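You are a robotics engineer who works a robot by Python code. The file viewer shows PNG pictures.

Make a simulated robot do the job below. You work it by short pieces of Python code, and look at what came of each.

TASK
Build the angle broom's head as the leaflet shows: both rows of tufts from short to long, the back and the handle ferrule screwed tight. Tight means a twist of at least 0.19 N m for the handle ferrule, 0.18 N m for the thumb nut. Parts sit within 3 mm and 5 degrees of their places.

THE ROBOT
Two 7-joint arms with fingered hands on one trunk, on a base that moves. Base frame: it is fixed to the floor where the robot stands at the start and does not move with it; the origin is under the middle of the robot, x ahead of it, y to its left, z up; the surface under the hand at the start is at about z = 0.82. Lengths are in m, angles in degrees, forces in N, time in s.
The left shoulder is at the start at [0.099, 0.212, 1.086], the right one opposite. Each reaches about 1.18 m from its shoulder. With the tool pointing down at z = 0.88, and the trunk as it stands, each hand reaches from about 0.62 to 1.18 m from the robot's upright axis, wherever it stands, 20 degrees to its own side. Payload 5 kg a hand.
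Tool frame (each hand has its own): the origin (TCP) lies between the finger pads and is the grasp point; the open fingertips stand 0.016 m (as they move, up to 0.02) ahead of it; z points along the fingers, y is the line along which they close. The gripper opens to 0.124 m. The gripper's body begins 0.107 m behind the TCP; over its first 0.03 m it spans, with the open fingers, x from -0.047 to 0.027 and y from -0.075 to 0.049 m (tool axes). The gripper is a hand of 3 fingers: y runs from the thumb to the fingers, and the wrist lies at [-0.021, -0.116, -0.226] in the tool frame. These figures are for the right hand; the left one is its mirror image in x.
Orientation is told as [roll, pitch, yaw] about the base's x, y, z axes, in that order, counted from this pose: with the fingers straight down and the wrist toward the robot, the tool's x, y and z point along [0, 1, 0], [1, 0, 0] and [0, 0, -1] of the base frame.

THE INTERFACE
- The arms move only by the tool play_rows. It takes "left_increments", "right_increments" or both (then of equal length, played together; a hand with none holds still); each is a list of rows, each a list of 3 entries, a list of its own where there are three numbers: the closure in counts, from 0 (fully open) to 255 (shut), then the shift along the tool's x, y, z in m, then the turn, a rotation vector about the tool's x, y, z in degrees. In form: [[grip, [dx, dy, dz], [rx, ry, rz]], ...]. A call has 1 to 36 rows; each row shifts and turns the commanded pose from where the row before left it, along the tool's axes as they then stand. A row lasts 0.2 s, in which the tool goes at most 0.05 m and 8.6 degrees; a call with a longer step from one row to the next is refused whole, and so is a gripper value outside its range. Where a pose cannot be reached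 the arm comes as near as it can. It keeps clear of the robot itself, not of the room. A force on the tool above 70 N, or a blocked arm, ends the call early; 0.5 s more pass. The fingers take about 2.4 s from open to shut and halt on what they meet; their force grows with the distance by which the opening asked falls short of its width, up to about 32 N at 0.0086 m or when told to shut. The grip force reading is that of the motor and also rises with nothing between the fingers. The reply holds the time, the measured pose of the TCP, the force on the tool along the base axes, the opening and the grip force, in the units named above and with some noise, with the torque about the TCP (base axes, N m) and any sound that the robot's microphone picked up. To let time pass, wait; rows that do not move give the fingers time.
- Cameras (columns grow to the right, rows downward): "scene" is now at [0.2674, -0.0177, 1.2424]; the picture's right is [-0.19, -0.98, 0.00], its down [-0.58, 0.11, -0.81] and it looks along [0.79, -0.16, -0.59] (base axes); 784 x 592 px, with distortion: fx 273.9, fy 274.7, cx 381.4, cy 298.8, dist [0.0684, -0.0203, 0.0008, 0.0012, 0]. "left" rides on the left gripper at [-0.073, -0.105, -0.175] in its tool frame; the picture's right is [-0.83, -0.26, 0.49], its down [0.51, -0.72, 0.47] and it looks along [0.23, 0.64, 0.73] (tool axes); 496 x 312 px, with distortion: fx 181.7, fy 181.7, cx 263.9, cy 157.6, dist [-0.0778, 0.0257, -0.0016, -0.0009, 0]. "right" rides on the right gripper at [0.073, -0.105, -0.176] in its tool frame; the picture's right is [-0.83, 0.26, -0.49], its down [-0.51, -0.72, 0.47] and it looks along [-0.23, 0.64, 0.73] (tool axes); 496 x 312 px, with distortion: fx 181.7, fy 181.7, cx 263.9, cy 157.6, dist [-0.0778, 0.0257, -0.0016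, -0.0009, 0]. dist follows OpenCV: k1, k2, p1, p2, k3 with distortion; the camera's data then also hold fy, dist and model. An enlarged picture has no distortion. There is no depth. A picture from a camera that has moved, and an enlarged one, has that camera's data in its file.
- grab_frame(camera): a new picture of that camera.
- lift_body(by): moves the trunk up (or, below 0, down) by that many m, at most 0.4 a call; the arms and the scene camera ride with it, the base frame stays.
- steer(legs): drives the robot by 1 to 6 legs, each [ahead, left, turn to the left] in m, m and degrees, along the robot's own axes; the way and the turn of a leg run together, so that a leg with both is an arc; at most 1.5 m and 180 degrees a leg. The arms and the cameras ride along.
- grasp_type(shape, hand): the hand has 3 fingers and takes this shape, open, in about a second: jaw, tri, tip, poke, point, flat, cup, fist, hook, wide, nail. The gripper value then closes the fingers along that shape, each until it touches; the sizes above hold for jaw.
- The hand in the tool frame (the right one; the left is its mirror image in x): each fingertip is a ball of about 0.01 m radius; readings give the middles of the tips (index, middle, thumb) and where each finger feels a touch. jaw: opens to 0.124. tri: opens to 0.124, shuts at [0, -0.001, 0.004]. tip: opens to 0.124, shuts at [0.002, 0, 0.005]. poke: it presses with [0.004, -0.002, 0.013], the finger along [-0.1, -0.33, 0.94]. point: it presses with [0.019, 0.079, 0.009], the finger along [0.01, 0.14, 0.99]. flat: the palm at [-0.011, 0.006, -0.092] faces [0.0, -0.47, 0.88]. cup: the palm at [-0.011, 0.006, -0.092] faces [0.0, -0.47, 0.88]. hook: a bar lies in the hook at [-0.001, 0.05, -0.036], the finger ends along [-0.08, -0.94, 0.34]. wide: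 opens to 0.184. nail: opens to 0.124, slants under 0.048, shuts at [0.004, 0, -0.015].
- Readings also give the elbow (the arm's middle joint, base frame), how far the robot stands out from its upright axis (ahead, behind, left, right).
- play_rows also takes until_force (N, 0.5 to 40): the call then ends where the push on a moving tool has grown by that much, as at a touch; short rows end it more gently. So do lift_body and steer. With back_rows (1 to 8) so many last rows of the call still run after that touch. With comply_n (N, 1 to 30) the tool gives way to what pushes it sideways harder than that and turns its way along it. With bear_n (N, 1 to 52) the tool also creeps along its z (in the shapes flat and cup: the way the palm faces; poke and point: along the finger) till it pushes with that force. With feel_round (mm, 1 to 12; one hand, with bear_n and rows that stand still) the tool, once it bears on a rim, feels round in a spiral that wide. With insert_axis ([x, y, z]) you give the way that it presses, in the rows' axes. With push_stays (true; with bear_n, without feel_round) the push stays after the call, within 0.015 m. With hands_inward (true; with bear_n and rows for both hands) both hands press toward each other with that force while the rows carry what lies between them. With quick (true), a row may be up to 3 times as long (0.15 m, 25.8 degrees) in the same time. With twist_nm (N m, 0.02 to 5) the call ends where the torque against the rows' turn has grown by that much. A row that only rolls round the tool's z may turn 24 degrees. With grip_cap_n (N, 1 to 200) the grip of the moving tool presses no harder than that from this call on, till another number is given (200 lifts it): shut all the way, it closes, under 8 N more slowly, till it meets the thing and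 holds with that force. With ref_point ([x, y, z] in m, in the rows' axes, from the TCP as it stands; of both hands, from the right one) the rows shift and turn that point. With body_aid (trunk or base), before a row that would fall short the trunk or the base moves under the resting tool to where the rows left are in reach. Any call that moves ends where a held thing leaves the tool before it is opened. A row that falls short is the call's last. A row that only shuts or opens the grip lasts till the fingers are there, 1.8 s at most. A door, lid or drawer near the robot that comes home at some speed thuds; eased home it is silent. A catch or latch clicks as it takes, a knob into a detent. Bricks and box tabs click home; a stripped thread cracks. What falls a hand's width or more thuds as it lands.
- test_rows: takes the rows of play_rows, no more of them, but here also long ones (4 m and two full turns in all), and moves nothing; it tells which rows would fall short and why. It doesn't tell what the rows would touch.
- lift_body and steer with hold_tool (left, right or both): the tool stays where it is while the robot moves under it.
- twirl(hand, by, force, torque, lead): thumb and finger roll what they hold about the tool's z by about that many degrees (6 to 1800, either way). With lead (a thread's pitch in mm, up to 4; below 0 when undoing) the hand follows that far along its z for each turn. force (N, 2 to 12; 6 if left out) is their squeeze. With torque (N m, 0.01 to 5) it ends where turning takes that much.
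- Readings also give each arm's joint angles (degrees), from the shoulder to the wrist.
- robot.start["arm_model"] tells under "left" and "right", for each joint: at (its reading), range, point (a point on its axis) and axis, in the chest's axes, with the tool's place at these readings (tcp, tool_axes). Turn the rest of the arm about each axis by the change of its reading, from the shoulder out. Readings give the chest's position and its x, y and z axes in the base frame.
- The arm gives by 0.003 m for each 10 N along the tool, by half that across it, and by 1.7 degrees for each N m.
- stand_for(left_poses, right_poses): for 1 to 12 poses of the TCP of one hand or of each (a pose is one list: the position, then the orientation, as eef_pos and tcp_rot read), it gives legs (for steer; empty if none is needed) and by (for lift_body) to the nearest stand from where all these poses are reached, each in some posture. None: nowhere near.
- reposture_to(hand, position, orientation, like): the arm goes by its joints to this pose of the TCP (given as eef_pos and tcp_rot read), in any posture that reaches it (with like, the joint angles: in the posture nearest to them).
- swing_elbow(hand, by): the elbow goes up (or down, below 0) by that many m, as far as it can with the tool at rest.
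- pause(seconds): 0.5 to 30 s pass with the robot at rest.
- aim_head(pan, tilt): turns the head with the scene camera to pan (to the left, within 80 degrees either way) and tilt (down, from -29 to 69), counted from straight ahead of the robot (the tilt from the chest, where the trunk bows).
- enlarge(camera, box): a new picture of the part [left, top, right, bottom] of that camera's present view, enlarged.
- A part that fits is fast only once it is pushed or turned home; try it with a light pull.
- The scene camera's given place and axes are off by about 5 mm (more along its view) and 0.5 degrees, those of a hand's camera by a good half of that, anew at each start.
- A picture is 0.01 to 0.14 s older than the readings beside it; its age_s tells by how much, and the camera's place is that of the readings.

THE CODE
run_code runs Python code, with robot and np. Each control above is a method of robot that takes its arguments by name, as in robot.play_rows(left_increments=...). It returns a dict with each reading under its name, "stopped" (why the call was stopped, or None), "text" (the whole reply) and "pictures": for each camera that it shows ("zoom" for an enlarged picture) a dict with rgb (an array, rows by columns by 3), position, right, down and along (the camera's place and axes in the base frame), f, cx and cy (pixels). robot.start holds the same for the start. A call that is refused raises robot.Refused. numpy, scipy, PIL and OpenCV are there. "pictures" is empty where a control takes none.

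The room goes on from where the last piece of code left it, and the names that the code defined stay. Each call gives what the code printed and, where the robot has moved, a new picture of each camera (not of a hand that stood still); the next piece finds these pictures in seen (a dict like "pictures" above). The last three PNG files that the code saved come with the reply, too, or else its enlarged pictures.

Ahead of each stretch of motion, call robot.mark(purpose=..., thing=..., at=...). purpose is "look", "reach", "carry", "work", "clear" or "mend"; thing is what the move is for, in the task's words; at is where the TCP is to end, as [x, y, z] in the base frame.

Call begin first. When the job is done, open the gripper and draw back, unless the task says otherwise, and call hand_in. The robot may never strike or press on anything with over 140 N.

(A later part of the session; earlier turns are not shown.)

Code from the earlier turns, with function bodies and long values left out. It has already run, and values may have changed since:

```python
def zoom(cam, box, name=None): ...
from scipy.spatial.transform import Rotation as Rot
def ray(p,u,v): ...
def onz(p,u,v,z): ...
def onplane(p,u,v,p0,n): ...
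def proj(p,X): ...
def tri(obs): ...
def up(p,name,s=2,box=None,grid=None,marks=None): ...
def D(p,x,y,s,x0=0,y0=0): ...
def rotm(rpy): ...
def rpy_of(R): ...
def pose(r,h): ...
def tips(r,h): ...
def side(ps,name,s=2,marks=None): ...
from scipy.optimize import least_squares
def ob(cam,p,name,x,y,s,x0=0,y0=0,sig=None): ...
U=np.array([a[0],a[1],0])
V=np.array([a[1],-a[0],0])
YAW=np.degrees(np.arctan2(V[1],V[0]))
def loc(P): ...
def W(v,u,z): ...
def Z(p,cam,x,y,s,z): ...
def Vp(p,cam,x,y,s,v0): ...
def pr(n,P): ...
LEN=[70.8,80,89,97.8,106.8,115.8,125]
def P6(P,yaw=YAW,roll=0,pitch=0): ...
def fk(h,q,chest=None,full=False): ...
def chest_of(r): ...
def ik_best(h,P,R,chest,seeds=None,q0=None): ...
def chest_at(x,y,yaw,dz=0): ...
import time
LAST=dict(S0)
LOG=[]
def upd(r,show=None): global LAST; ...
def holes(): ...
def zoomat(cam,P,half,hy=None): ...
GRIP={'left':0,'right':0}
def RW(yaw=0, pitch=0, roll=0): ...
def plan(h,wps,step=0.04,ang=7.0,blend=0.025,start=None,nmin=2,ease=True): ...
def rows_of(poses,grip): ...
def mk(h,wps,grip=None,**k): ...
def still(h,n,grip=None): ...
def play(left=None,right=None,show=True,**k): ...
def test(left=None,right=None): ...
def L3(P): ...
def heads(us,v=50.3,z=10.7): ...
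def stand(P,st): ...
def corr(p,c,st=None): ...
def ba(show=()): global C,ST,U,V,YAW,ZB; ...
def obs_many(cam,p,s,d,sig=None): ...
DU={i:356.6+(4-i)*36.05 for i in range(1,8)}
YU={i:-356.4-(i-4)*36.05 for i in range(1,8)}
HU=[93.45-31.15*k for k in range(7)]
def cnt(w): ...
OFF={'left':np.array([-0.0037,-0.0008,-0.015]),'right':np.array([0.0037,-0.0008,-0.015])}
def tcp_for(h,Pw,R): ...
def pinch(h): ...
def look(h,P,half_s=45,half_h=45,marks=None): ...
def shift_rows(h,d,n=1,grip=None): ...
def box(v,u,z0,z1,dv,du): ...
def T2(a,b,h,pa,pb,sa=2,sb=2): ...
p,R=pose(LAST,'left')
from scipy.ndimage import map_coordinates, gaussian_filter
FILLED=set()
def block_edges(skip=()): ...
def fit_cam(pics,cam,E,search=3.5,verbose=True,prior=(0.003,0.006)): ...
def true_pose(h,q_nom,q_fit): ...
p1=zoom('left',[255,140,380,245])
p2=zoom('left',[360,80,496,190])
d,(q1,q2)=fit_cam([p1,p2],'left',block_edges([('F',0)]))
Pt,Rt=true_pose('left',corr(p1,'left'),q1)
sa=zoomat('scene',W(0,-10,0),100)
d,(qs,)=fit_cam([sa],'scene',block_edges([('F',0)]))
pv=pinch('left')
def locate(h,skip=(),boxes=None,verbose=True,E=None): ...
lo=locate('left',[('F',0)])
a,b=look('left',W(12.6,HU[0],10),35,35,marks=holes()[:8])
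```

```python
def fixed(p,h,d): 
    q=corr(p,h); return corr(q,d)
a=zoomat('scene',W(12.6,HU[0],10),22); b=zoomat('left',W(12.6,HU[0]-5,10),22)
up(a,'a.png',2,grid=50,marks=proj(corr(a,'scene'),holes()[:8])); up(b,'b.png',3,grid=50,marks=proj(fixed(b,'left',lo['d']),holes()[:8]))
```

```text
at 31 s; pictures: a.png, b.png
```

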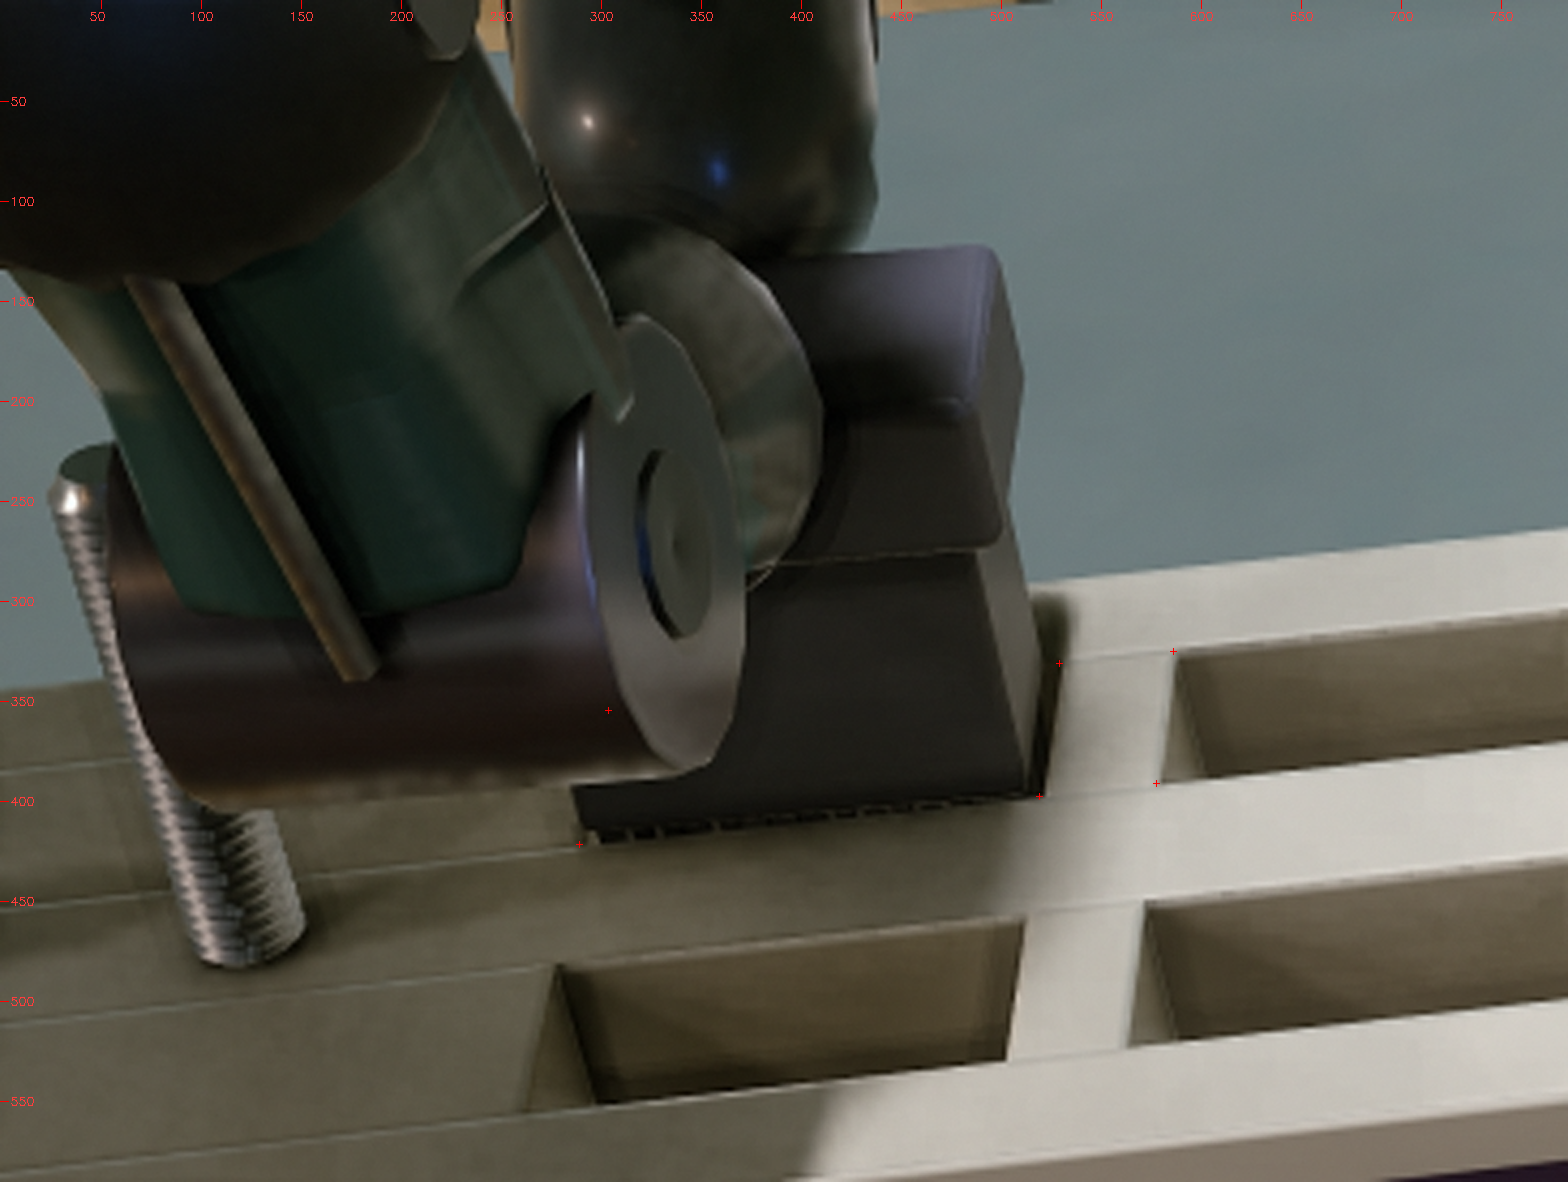

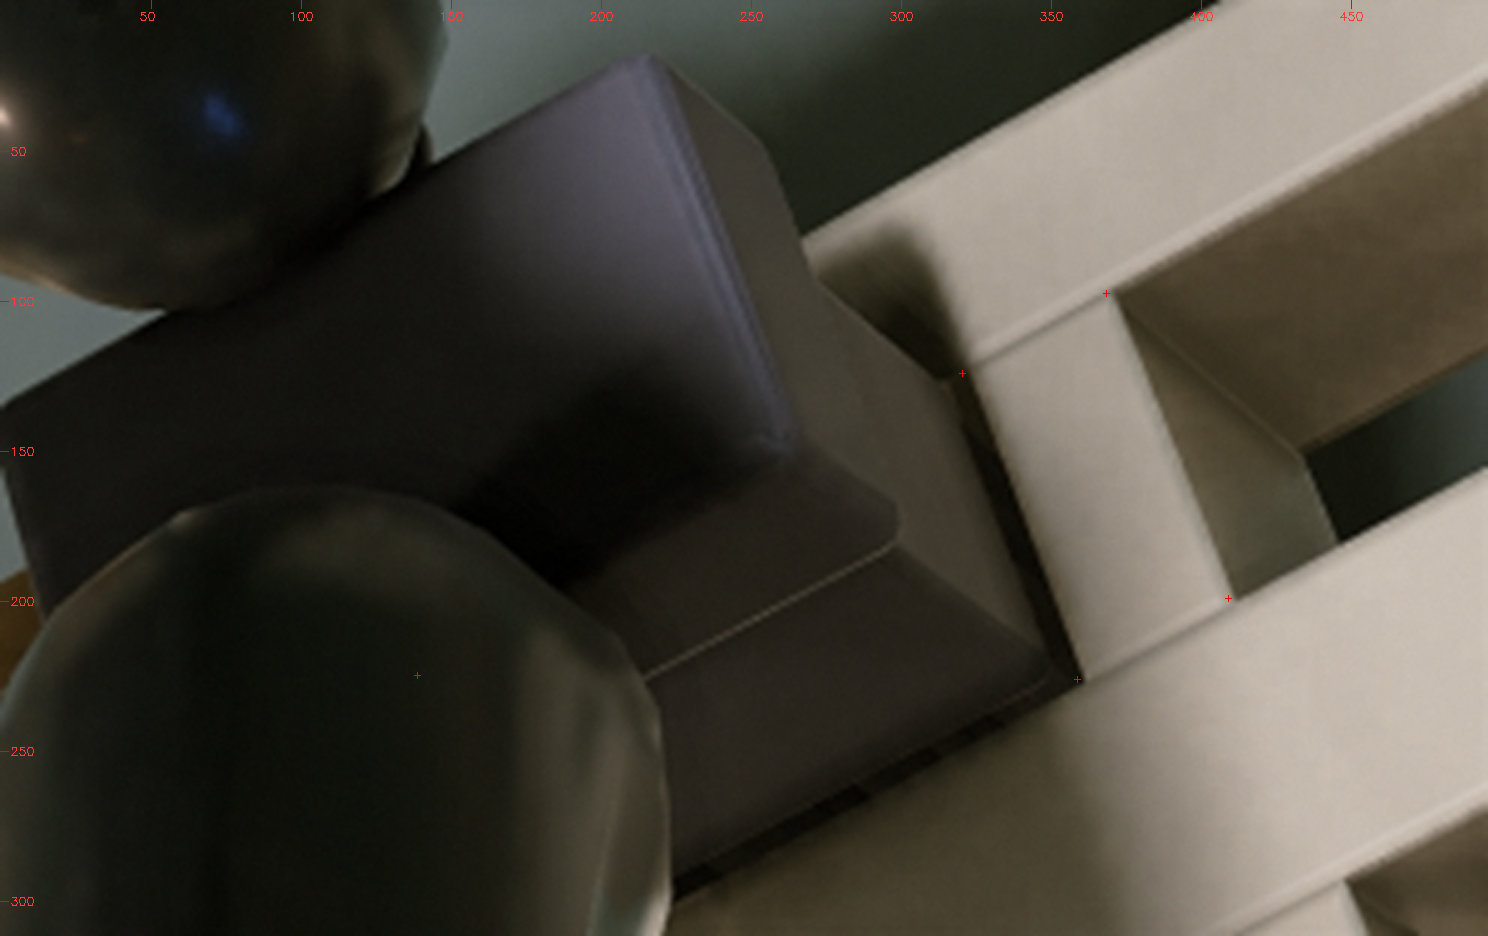

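```python
robot.mark(purpose='work',thing='shortest dark tuft',at=L3(tcp_for('left',W(12.6,HU[0],17),RW())))
play(shift_rows('left',(-0.5,-0.8,0),1)+shift_rows('left',(0,0,-20),8),until_force=6)
lo=locate('left',[('F',0)])
a,b=look('left',W(12.6,HU[0],10),30,30)
```

```text
left loc [ 11.2 100.5   1.5] rpy [0.  0.1 0.5] F [-0.4, 1.4, 3.5] M [-0.05, 0.06, 0.04] w 0.0122 gf 7.4 t 33.1
  > left_touch: [[-0.0011, 0.0076, -0.008], -, [-0.0001, -0.0091, -0.0079]]
  > left joints allow a turn about the tool's z of: [230.0, -120.0]
fit left n 324 med 0.25 [-1.5 -2.4  2.2] [-0.42  0.54  0.05]
true TCP [ 13.  100.1   0.3] [-0.2  0.7  0.4] pinch [12.2 96.  15.9] err [ 1.7 -0.4 -1.2]
at 33 s; pictures: scene, left, a.png, b.png
```

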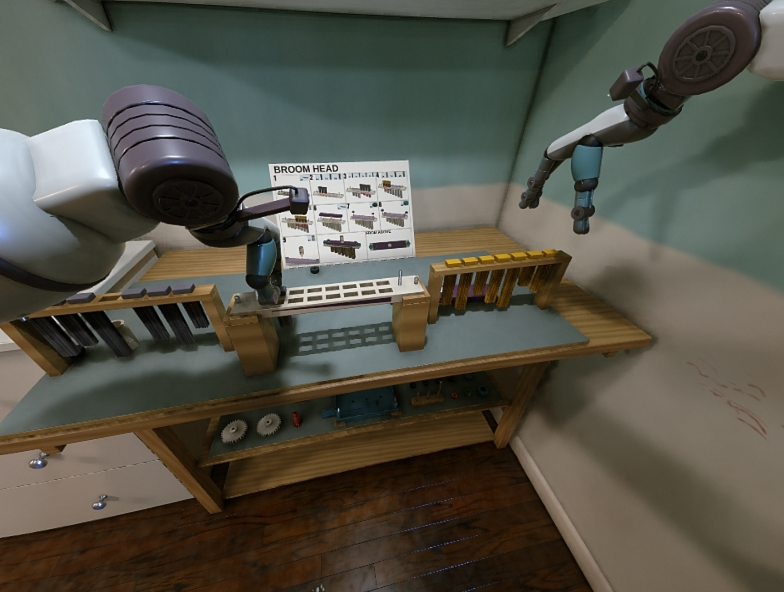

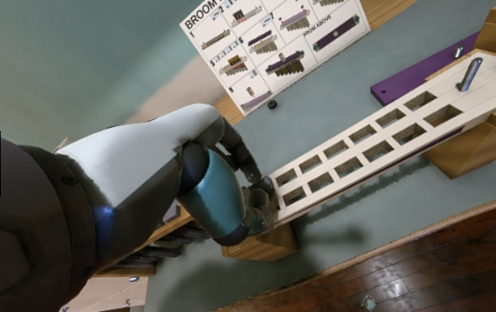

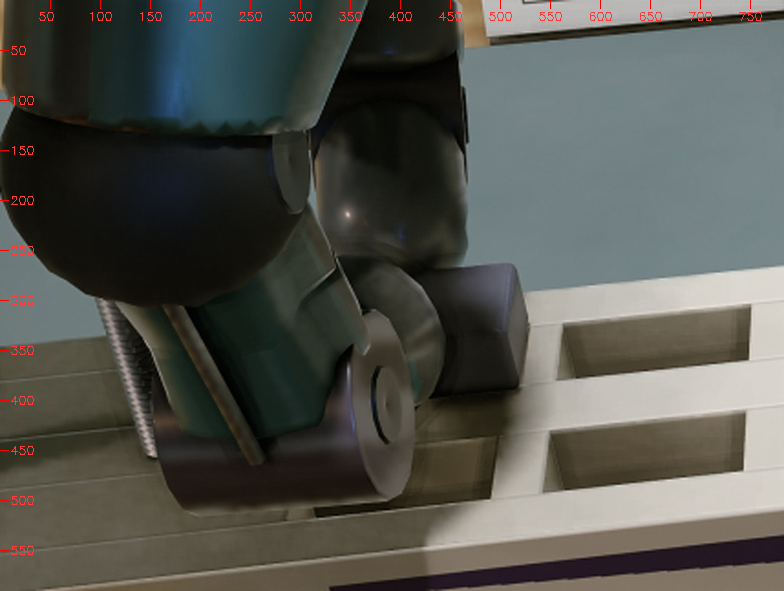

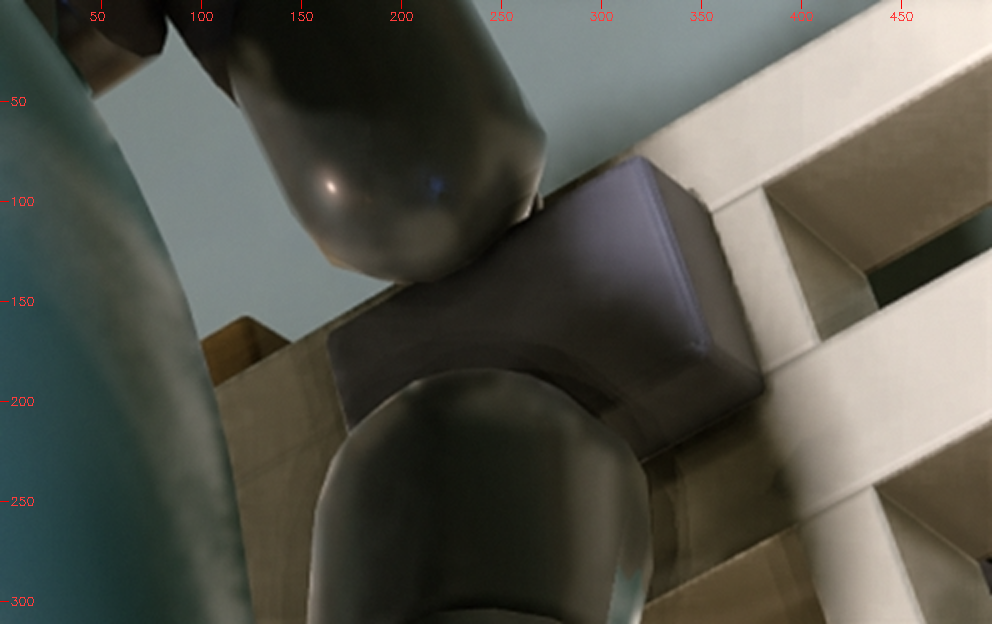

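```python
FILLED.add(('F',0)); INRACK={'left':set(range(1,8))-{4},'right':set(range(1,8))}
def rack_edges(h):
    s=1 if h=='left' else -1; v0,v1=(34.2,66.3) if h=='left' else (33.8,65.8); u0=206.0 if h=='left' else 205.6; vc=(v0+v1)/2
    us=DU if h=='left' else YU; E=[]; Zv=np.array([0,0,1.])
    for t in np.linspace(210,503,50):
        E.append((W(v0,s*t,0),U,V)); E.append((W(v0,s*t,-11.8),U,Zv))
    for t in np.linspace(209,226,4): E.append((W(v1,s*t,0),U,V))
    for t in np.linspace(v0+3,v1-3,8): E.append((W(t,s*u0,0),V,U))
    for z in np.linspace(-20,-130,10): E.append((W(v0,s*u0,z),Zv,U)); E.append((W(v0,s*(u0+17.5),z),Zv,U))
    for i in range(1,8):
        if i in INRACK[h]:
            for t in np.linspace(-9,9,4): E.append((W(vc+7.5,us[i]+t,10.2),U,V)); E.append((W(vc-7.9,us[i]+t,0.3),U,V))
        else:
            for t in np.linspace(-9,9,4): E.append((W(v1,us[i]+t,0),U,V))
    return E
def fit_cam(pics,cam,E,search=3.5,verbose=True,prior=(0.003,0.006),signed=True):
    Xs=np.array([e[0] for e in E]); Ts=np.array([e[1] for e in E]); Ns=np.array([e[2] for e in E])
    base=[corr(p,cam) for p in pics]
    G=[[np.log(gaussian_filter(c.astype(float),0.8)+12) for c in ([p['rgb'].mean(2)] if signed else [p['rgb'][...,0],p['rgb'][...,2]])] for p in pics]
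    def cur(q,d): 
        q=dict(q); q.pop('_old',None); return corr(q,d)
    def geom(q):
        uv=proj(q,Xs); t=proj(q,Xs+Ts*1e-3)-uv; n0=proj(q,Xs+Ns*1e-3)-uv
        t/=np.linalg.norm(t,axis=1)[:,None]; n=np.stack([-t[:,1],t[:,0]],1); n*=np.sign((n*n0).sum(1))[:,None]
        return uv,n
    def grad(gs,uv,n): 
        o=[map_coordinates(g,[uv[...,1]+n[...,1],uv[...,0]+n[...,0]],order=1,mode='nearest')-map_coordinates(g,[uv[...,1]-n[...,1],uv[...,0]-n[...,0]],order=1,mode='nearest') for g in gs]
        return o[0] if signed else np.hypot(o[0],o[1])
    def inside(q,uv): Hh,Ww=q['rgb'].shape[:2]; return (uv[:,0]>6)&(uv[:,0]<Ww-6)&(uv[:,1]>6)&(uv[:,1]<Hh-6)
    best=(-1,None)
    for dx in np.arange(-search,search+.01,.35):
        for dy in np.arange(-search,search+.01,.35):
            dd=np.array([dx*1e-3,dy*1e-3,0,0,0,0]); sc=0
            for q,g in zip(base,G):
                qq=cur(q,dd); uv,n=geom(qq); m=inside(qq,uv); sc+=np.clip(grad(g,uv[m],n[m]*2),0,0.4).sum()
            if sc>best[0]: best=(sc,dd)
    d=best[1]
    for it,rg in enumerate((5,4,3,2)):
        ms=[]
        for q,g in zip(base,G):
            qq=cur(q,d); uv,n=geom(qq); m=inside(qq,uv); s=np.arange(-rg,rg+.01,.25)
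            gr=grad(g,uv[:,None]+n[:,None]*s[None,:,None],n[:,None]*np.ones((1,len(s),1)))
            j=gr.argmax(1); ok=m&(gr.max(1)>0.07)&(j>0)&(j<len(s)-1)
            ms.append((q,ok,uv+n*s[j][:,None],n))
        def f(x):
            r=[(((proj(cur(q,x),Xs[ok])-tg[ok])*n[ok]).sum(1))/0.6 for q,ok,tg,n in ms if ok.any()]
            return np.concatenate(r+[x[:3]/prior[0],x[3:]/prior[1]])
        o=least_squares(f,d,x_scale=1e-3,loss='cauchy'); d=o.x
    if verbose: print('fit',cam,'n',len(o.fun)-6,'med',round(float(np.median(np.abs(o.fun)))*.6,2),np.round(d[:3]*1e3,1),np.round(np.degrees(d[3:]),2))
    return d,[cur(q,d) for q in base]
def locate(h,skip=(),verbose=True,E=None,signed=True,save=None):
    g=robot.grab_frame(camera=h)['pictures'][h]
    E=E or block_edges(skip); X=np.array([e[0] for e in E]); gq=corr(g,h)
    uv=proj(gq,X); m=(uv[:,0]>3)&(uv[:,0]<493)&(uv[:,1]>3)&(uv[:,1]<309)&((X-gq['position'])@gq['along']>0.03)
    m&=(uv[:,0]>245) if h=='left' else (uv[:,0]<283)
    E=[e for e,k in zip(E,m) if k]
    uv=uv[m]; x0,x1=uv[:,0].min()-6,uv[:,0].max()+6; xs=np.linspace(max(x0,0),min(x1,496),3); ps=[]
    for i in range(2):
        mm=(uv[:,0]>=xs[i])&(uv[:,0]<=xs[i+1])
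        if mm.sum()>3: ps.append(zoom(h,[int(xs[i]),int(max(0,uv[mm,1].min()-6)),int(xs[i+1]),int(min(312,uv[mm,1].max()+6))]))
    d,qs=fit_cam(ps,h,E,verbose=verbose,signed=signed)
    Pt,Rt=true_pose(h,corr(ps[0],h),qs[0]); ft=np.array(LAST[h+'_fingertips']); pm=loc(Pt+Rt@(ft[0]+ft[2])/2)
    if verbose: print('true TCP',np.round(loc(Pt),1),np.round(rpy_of(Rt)-[0,0,YAW],1),'pinch',np.round(pm,1),'err',np.round(loc(Pt)-loc(pose(LAST,h)[0]),1))
    if save: side(qs,save,2,[proj(q,np.array([e[0] for e in E])) for q in qs])
    return dict(P=Pt,R=Rt,pinch=pm,d=d,qs=qs,err=Pt-pose(LAST,h)[0])
def to_rack(h,i,zup=62):
    us=DU if h=='left' else YU; vc=50.2 if h=='left' else 49.8
    pv=pinch(h); P=tcp_for(h,W(vc,us[i],30),RW())
    robot.mark(purpose='reach',thing='next tuft',at=L3(P-[0,0,.015]))
    rows=mk(h,[(tcp_for(h,W(pv[0],pv[1],zup),RW()),RW()),(tcp_for(h,W(vc,us[i],zup),RW()),None),(P,None)],grip=cnt(24),step=0.035,blend=0.025)
    return rows
robot.mark(purpose='clear',thing='shortest dark tuft',at=L3(pose(LAST,'left')[0]))
play(still('left',1,cnt(24)))
play(to_rack('left',7))
lo=locate('left',E=rack_edges('left'),signed=False,save='a.png')
```

```text
left loc [ 11.3 100.4   1.4] rpy [0.1 0.1 0.5] F [-0.3, 0.3, -0.7] M [0.02, 0.0, 0.03] w 0.0233 gf 0.0 t 34.9
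  > left_mean force: [-0.14, 0.14, 0.49]
  > right_mean force: [0.24, 0.09, -0.27]
  > left joints allow a turn about the tool's z of: [230.0, -120.0]
left loc [ 48.8 249.3  12.3] rpy [ 0.  0. -0.] F [-0.1, 0.5, 0.0] M [-0.03, -0.02, 0.0] w 0.0237 gf 0.1 t 37.0
  > left joints allow a turn about the tool's z of: [220.0, -130.0]
fit left n 81 med 0.32 [ 0.8 -0.7  3.7] [-0.    0.12 -0.12]
true TCP [ 51.3 248.7   9.3] [-0.2  0.   0. ] pinch [ 51.  244.9  24.6] err [ 2.5 -0.6 -3. ]
at 37 s; pictures: scene, left, a.png
```

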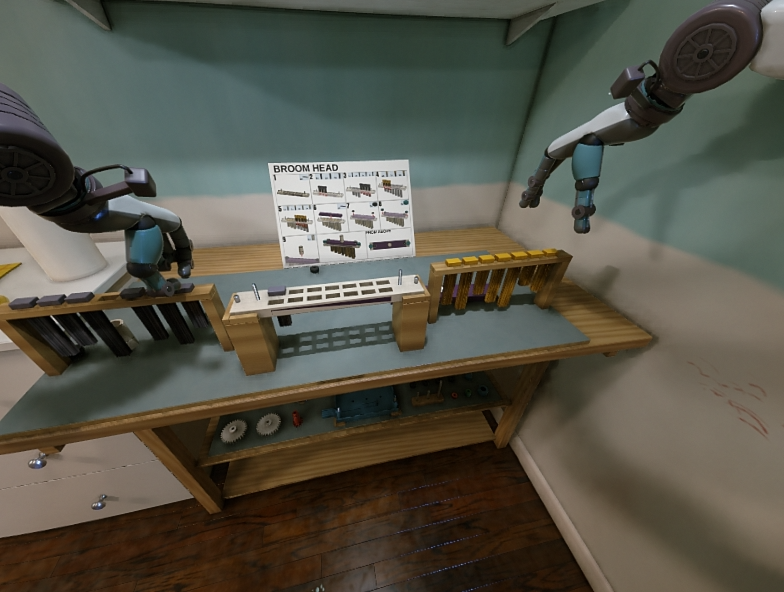

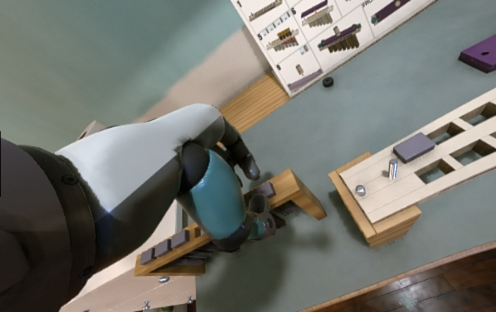

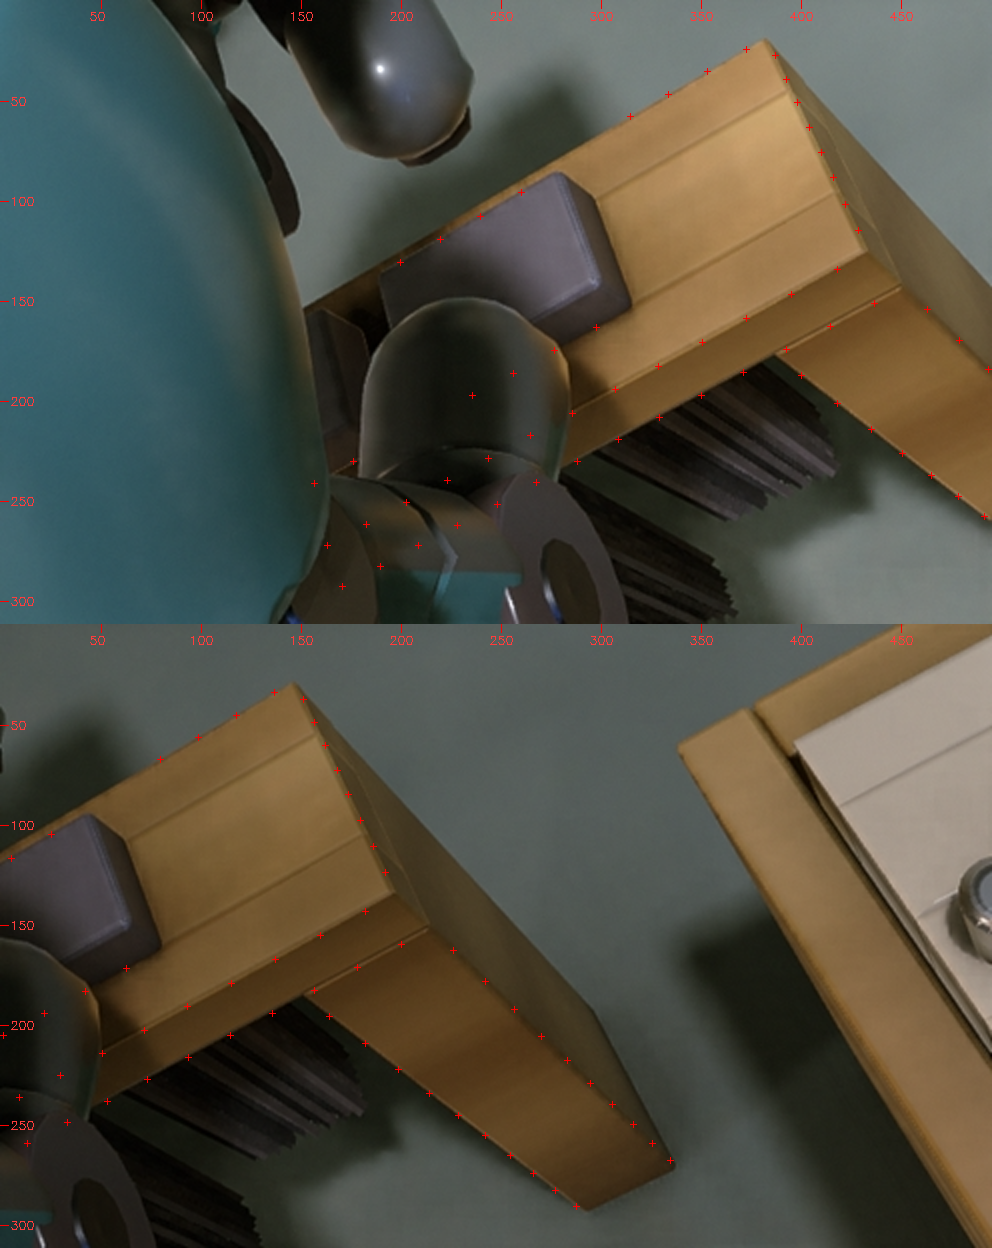

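```python
def both_edges(h):
    E=rack_edges(h)+block_edges()
    s=1 if h=='left' else -1
    for t in np.linspace(-25,25,10): E.append((W(t,s*160.5,0),V,U))
    return E
lo=locate('left',E=both_edges('left'),signed=False,save='a.png')
a=zoomat('scene',W(50,DU[7],20),40); ft=np.array(LAST['left_fingertips'])
up(a,'b.png',1,grid=50,marks=proj(corr(a,'scene'),np.vstack([lo['P']+ft@lo['R'].T,heads([DU[7]])])))
print(tips(LAST,'left'))
```

```text
fit left n 170 med 0.26 [-1.1 -2.3  2.8] [-0.32  0.66 -0.05]
true TCP [ 50.8 248.2  10.2] [-0.4  0.6 -0.1] pinch [ 50.7 244.5  25.6] err [ 2.  -1.1 -2.1]
[[0.6392 0.1183 0.9967]
 [0.6158 0.1384 1.0397]
 [0.595  0.125  0.9992]]
at 37 s; pictures: a.png, b.png
```

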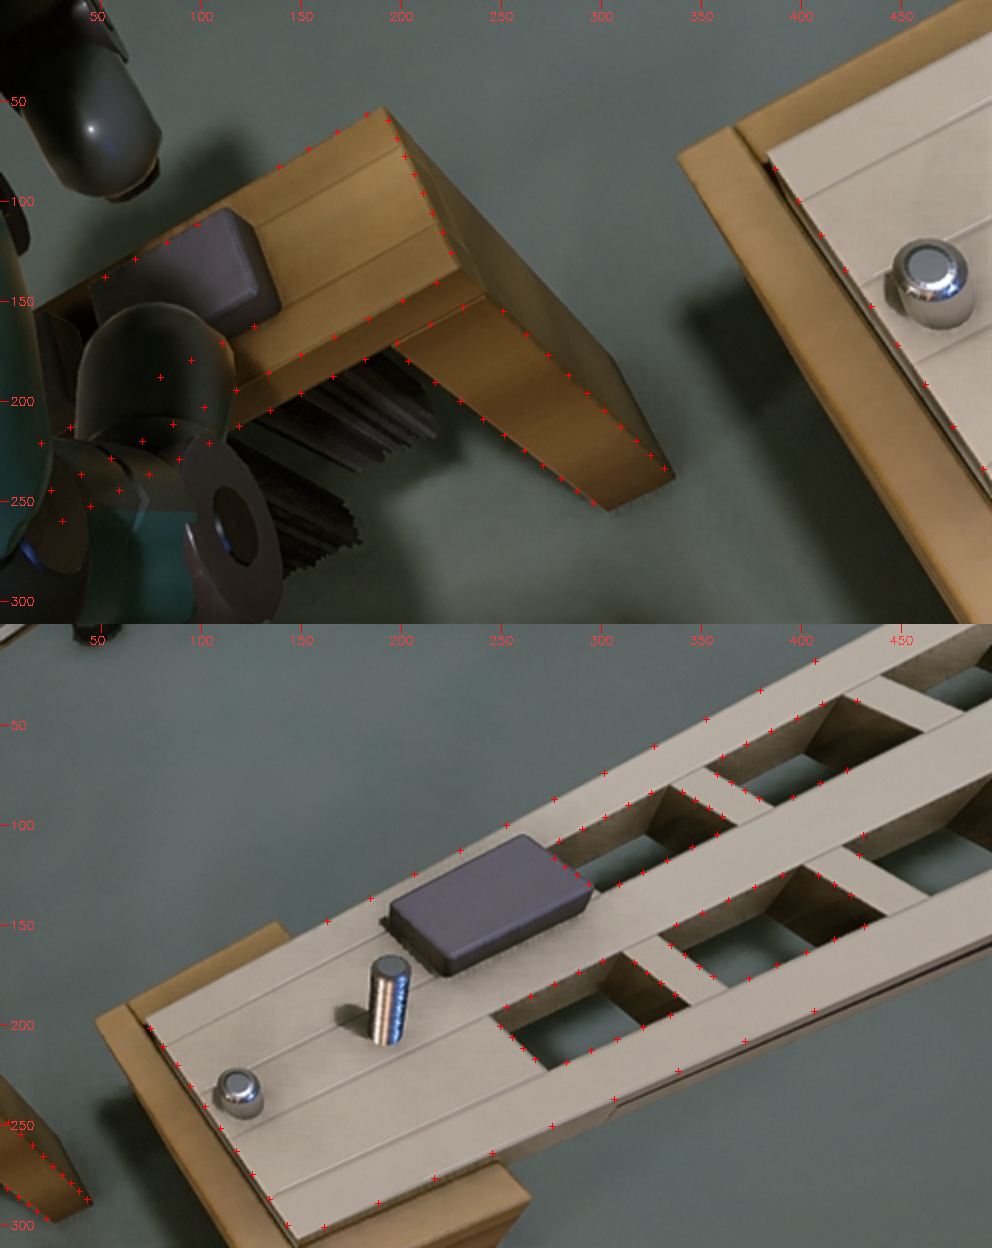

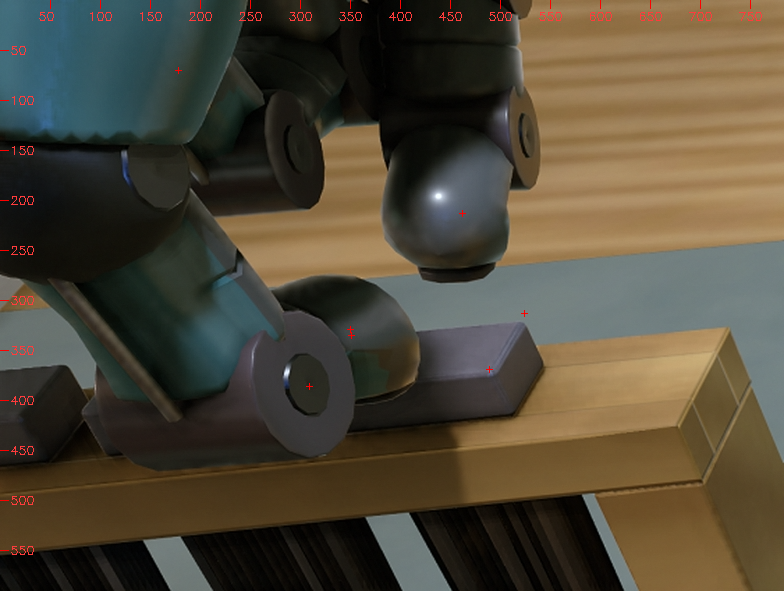

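```python
t=robot.test_rows(left_increments=still('left',1)); print({k:v for k,v in t.items() if k!='pictures'}); print(tips(LAST,'left'))
def grip_tuft(h,i,lo,cap=8,zg=13.6,du=0):
    us=DU if h=='left' else YU; vc=50.5 if h=='left' else 50.0
    pv=lo['pinch']; d=np.array([vc-pv[0],us[i]+du-pv[1],zg-pv[2]])
    play(shift_rows(h,(d[0],d[1],d[2]*0.3),1)+shift_rows(h,(0,0,d[2]*0.7),2)+still(h,1),until_force=3)
    print(pinch(h)+np.array([lo['err']@V,lo['err']@U,lo['err'][2]])*1e3)
grip_tuft('left',7,lo)
```

```text
{'stopped': None, 'text': 'every row is in reach\nleft fingertips at the last pose, as now bent (base frame): [[0.641, 0.119, 0.995], [0.617, 0.14, 1.038], [0.597, 0.126, 0.998]]', 'every row is in reach': '', 'left fingertips at the last pose, as now bent (base frame)': [[0.641, 0.119, 0.995], [0.617, 0.14, 1.038], [0.597, 0.126, 0.998]]}
[[0.6392 0.1183 0.9967]
 [0.6158 0.1384 1.0397]
 [0.595  0.125  0.9992]]
left loc [ 49.  251.8  -2.5] rpy [ 0.  0. -0.] F [0.1, -0.3, 0.1] M [-0.01, -0.02, 0.0] w 0.0237 gf 0.0 t 38.0
  > left joints allow a turn about the tool's z of: [220.0, -120.0]
[ 50.7035 246.8138  10.7889]
at 38 s; pictures: scene, left
```

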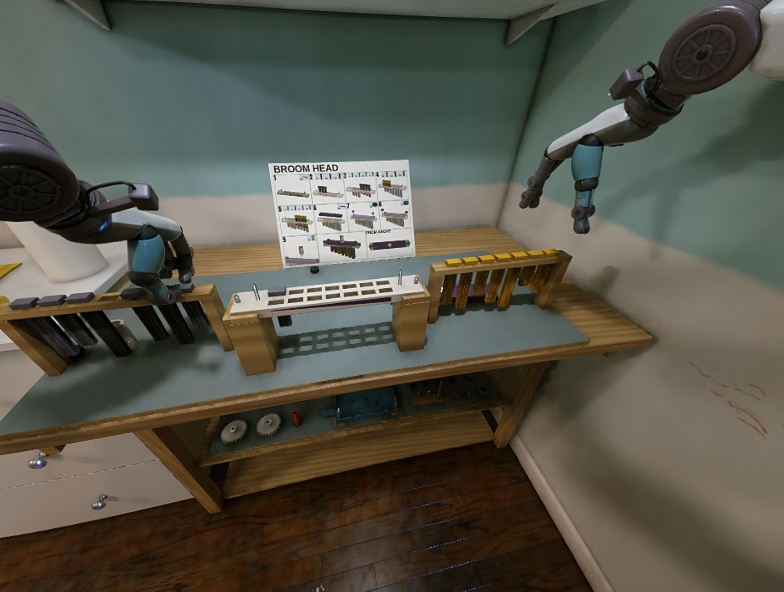

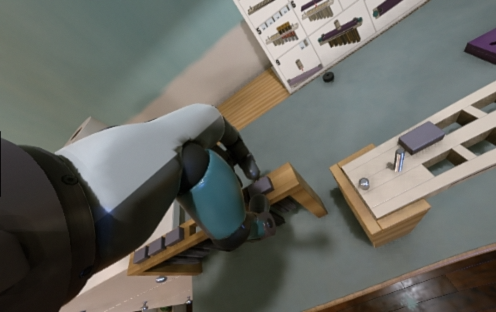

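```python
def cmd_err(h):
    t=robot.test_rows(**{h+'_increments':still(h,1)})
    k=[k for k in t if 'fingertips' in k and k.startswith(h)][0]
    return (np.array(t[k])-tips(LAST,h)).mean(0)
def bench(d): return np.array([d@V,d@U,d[2]])*1e3
print('cmd-meas',bench(cmd_err('left')))
play(shift_rows('left',(0,0.8,1.2),1)+still('left',1,255),grip_cap_n=8)
print('cmd-meas',bench(cmd_err('left')),pinch('left'))
lo=locate('left',E=both_edges('left'),signed=False)
a,b=look('left',W(50,DU[7],10),30,30)
```

```text
cmd-meas [1.4708 2.939  1.2667]
left loc [ 49.7 254.8   0.5] rpy [-0.1  0.  -0. ] F [1.3, -0.1, 2.1] M [0.01, 0.01, 0.02] w 0.0117 gf 7.8 t 39.6
  > left_touch: [[-0.0021, 0.0078, -0.0091], -, [-0.0005, -0.0094, -0.0102]]
  > left joints allow a turn about the tool's z of: [220.0, -120.0]
cmd-meas [0.7157 0.7851 0.6355] [ 47.4831 250.1357  16.1795]
fit left n 147 med 0.26 [-1.2 -1.6  3.5] [-0.24  0.48  0.02]
true TCP [ 52.2 254.7  -1.9] [-0.4  0.5 -0.1] pinch [ 50.1 250.1  13.8] err [ 2.5 -0.1 -2.5]
at 40 s; pictures: scene, left, a.png, b.png
```

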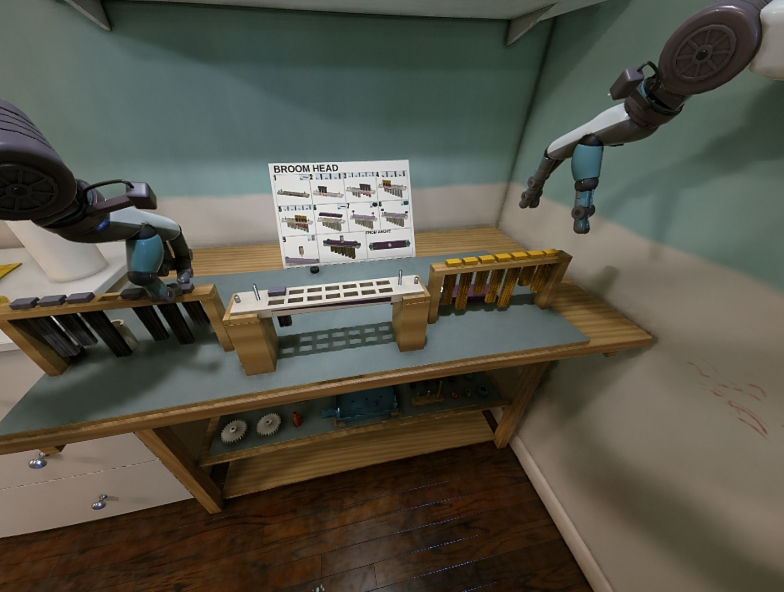

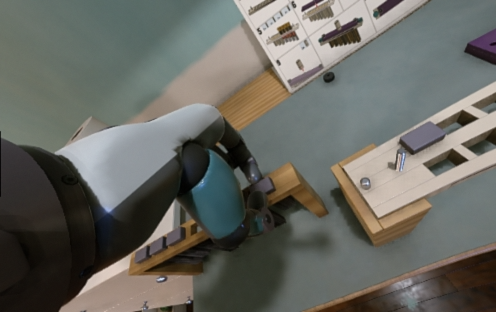

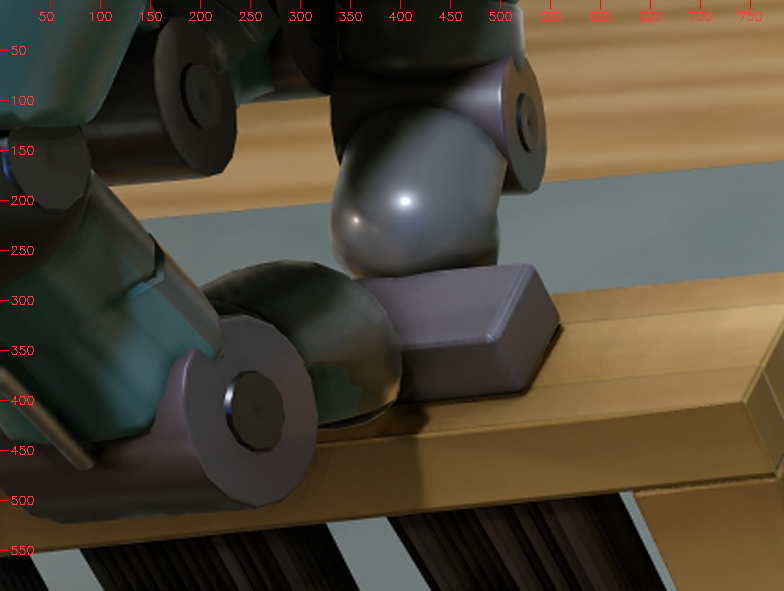

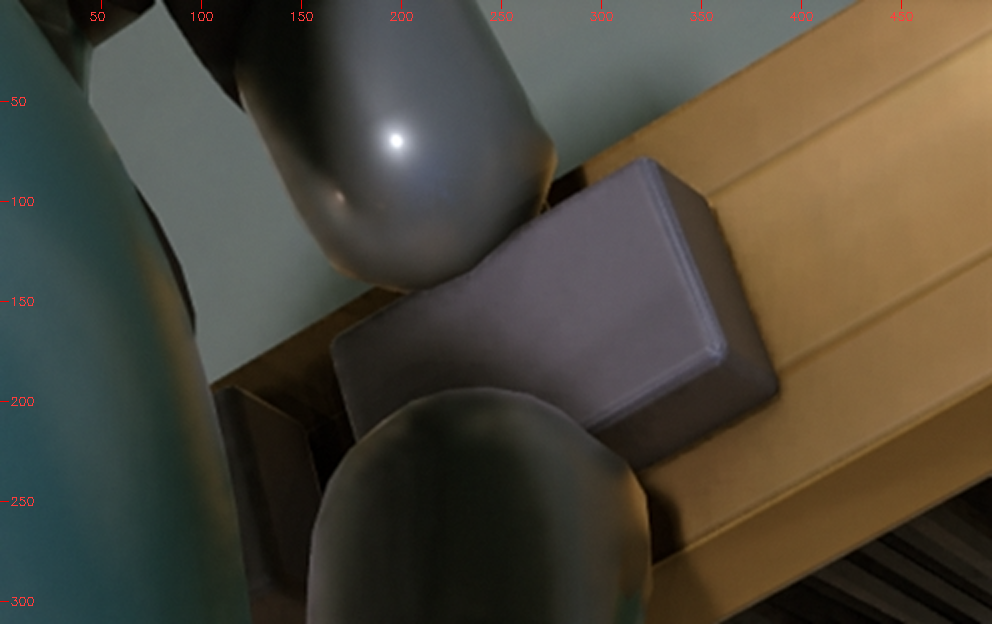

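```python
def _tt(h,sh):
    t=robot.test_rows(**{h+'_increments':[[float(GRIP[h]),sh,[0,0,0]]]})
    k=[k for k in t if 'fingertips' in k and k.startswith(h)][0]; return np.array(t[k])
def cmd_pose(h):
    ft=np.array(LAST[h+'_fingertips']); A=[];B=[]
    for sh in ([0,0,0],[1.,0,0],[0,1.,0],[0,0,1.]):
        A+=list(ft+sh); B+=list(_tt(h,[float(x) for x in sh]))
    A=np.array(A);B=np.array(B); R=Rot.align_vectors(B-B.mean(0),A-A.mean(0))[0].as_matrix()
    return B.mean(0)-R@A.mean(0),R
t=time.time(); Pc,Rc=cmd_pose('left'); print(time.time()-t,loc(Pc),rpy_of(Rc)-[0,0,YAW],loc(pose(LAST,'left')[0]))
```

```text
4.147505044937134 [ 50.2876 255.6036   1.0973] [ 0.0084  0.0533 -0.1931] [ 49.6847 254.8077   0.5213]
at 40 s; pictures: scene
```

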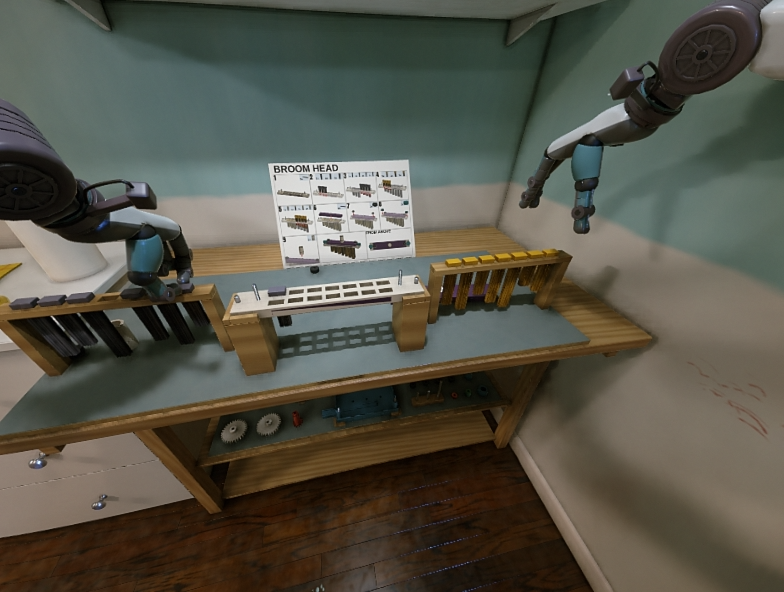

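```python
BIAS={'left':np.array([2.1,-0.6,-1.8]),'right':np.zeros(3)}   # true minus arm reading, bench mm
def A(h,v,u,z,R=None,off=None):
    """commanded TCP so that the pinch (or tool point off) is truly at v,u,z"""
    R=RW() if R is None else R
    return W(*(np.array([v,u,z],float)-BIAS[h]))-R@(OFF[h] if off is None else np.array(off))
def go(h,wps,grip=None,**k): return rows_of(plan(h,wps,start=cmd_pose(h),**k),GRIP[h] if grip is None else grip)
def sh(h,d,n=1,grip=None,R=None):
    R=RW() if R is None else R; dw=(d[0]*V+d[1]*U+np.array([0,0,d[2]]))*1e-3
    return [[float(GRIP[h] if grip is None else grip),[float(x) for x in R.T@dw/n],[0,0,0]] for _ in range(n)]
def touch_of(h,r=None):
    r=r or LOG[-1]; return r.get(h+'_touch')
def carry(h,i,k,zp=14.0,hover=8):
    us=DU if h=='left' else YU; vh=12.55 if h=='left' else -12.55
    Pc,Rc=cmd_pose(h); zt=zp+LEN[k]; ft=np.array(LAST[h+'_fingertips']); off=(ft[0]+ft[2])/2
    off[1]+=0.0005
    P1=Pc.copy(); P1[2]=A(h,0,0,zt+40,off=off)[2]
    P2=A(h,vh,HU[k],zt+44,off=off); P3=A(h,vh,HU[k],zt+hover,off=off)
    robot.mark(purpose='carry',thing=('dark' if h=='left' else 'yellow')+' tuft %d'%(k+1),at=L3(A(h,vh,HU[k],zp)))
    INRACK[h].discard(i)
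    rows=rows_of(plan(h,[(P1,RW()),(P2,None),(P3,None)],start=(Pc,Rc),step=0.03,blend=0.025),GRIP[h])
    # gentle start out of the slot
    r0=rows[0]; rows=[[r0[0],[x*.35 for x in r0[1]],[x*.35 for x in r0[2]]],[r0[0],[x*.65 for x in r0[1]],[x*.65 for x in r0[2]]]]+rows[1:]
    play(rows+still(h,1))
def hover_look(h,k,zp=14.0):
    global HA,HB
    row='F' if h=='left' else 'N'; vh=12.55 if h=='left' else -12.55
    lo=locate(h,E=block_edges([(row,k)])+rack_edges(h),signed=False); pv=lo['pinch']; zb=pv[2]-zp-LEN[k]
    print('cmd-meas',np.round(bench(cmd_err(h)),1),'bottom z',round(zb,1))
    M=np.vstack([box(vh,HU[k],zb,zb+LEN[k]-18,5.0,10.2),box(vh,HU[k],0,0,6.7,12.35)])
    a=zoomat('scene',W(vh,HU[k],(zb+LEN[k])*.45),36,45); b=zoomat(h,W(vh,HU[k],zb+15),28)
    HA=corr(a,'scene'); HB=fixed(b,h,lo['d'])
    u,v=proj(HA,W(vh,HU[k],0))[0]; x0=int(np.clip(u-220,0,784-400))
    up(HA,'a.png',2,box=(x0,0,x0+400,591),grid=50,marks=proj(HA,M)); up(HB,'b.png',2,grid=50,marks=proj(HB,M)); HA['x0']=x0
    return lo
def TT(pa,pb):
    X,e=tri([D(HA,*pa,2,HA['x0']),D(HB,*pb,2)]); return np.round(loc(X),1),round(e[0]*2e3,1)
carry('left',7,1)
lo=hover_look('left',1)
```

```text
left loc [12.2 66.7 89.6] rpy [ 0.   0.  -0.1] F [-1.4, -0.5, 9.0] M [0.02, 0.03, 0.0] w 0.0111 gf 7.7 t 42.9
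  > left_touch: [[-0.0008, 0.0077, -0.0069], -, [0.0003, -0.0101, -0.0092]]
  > left joints allow a turn about the tool's z of: [230.0, -110.0]
fit left n 320 med 0.25 [-2.  -4.7  2.5] [-0.66  0.8   0.08]
true TCP [14.8 65.3 88.8] [-0.3  1.  -0.2] pinch [ 14.4  61.6 104.9] err [ 2.6 -1.5 -0.9]
cmd-meas [-0.2  0.4 -2.5] bottom z 10.9
at 43 s; pictures: scene, left, a.png, b.png
```

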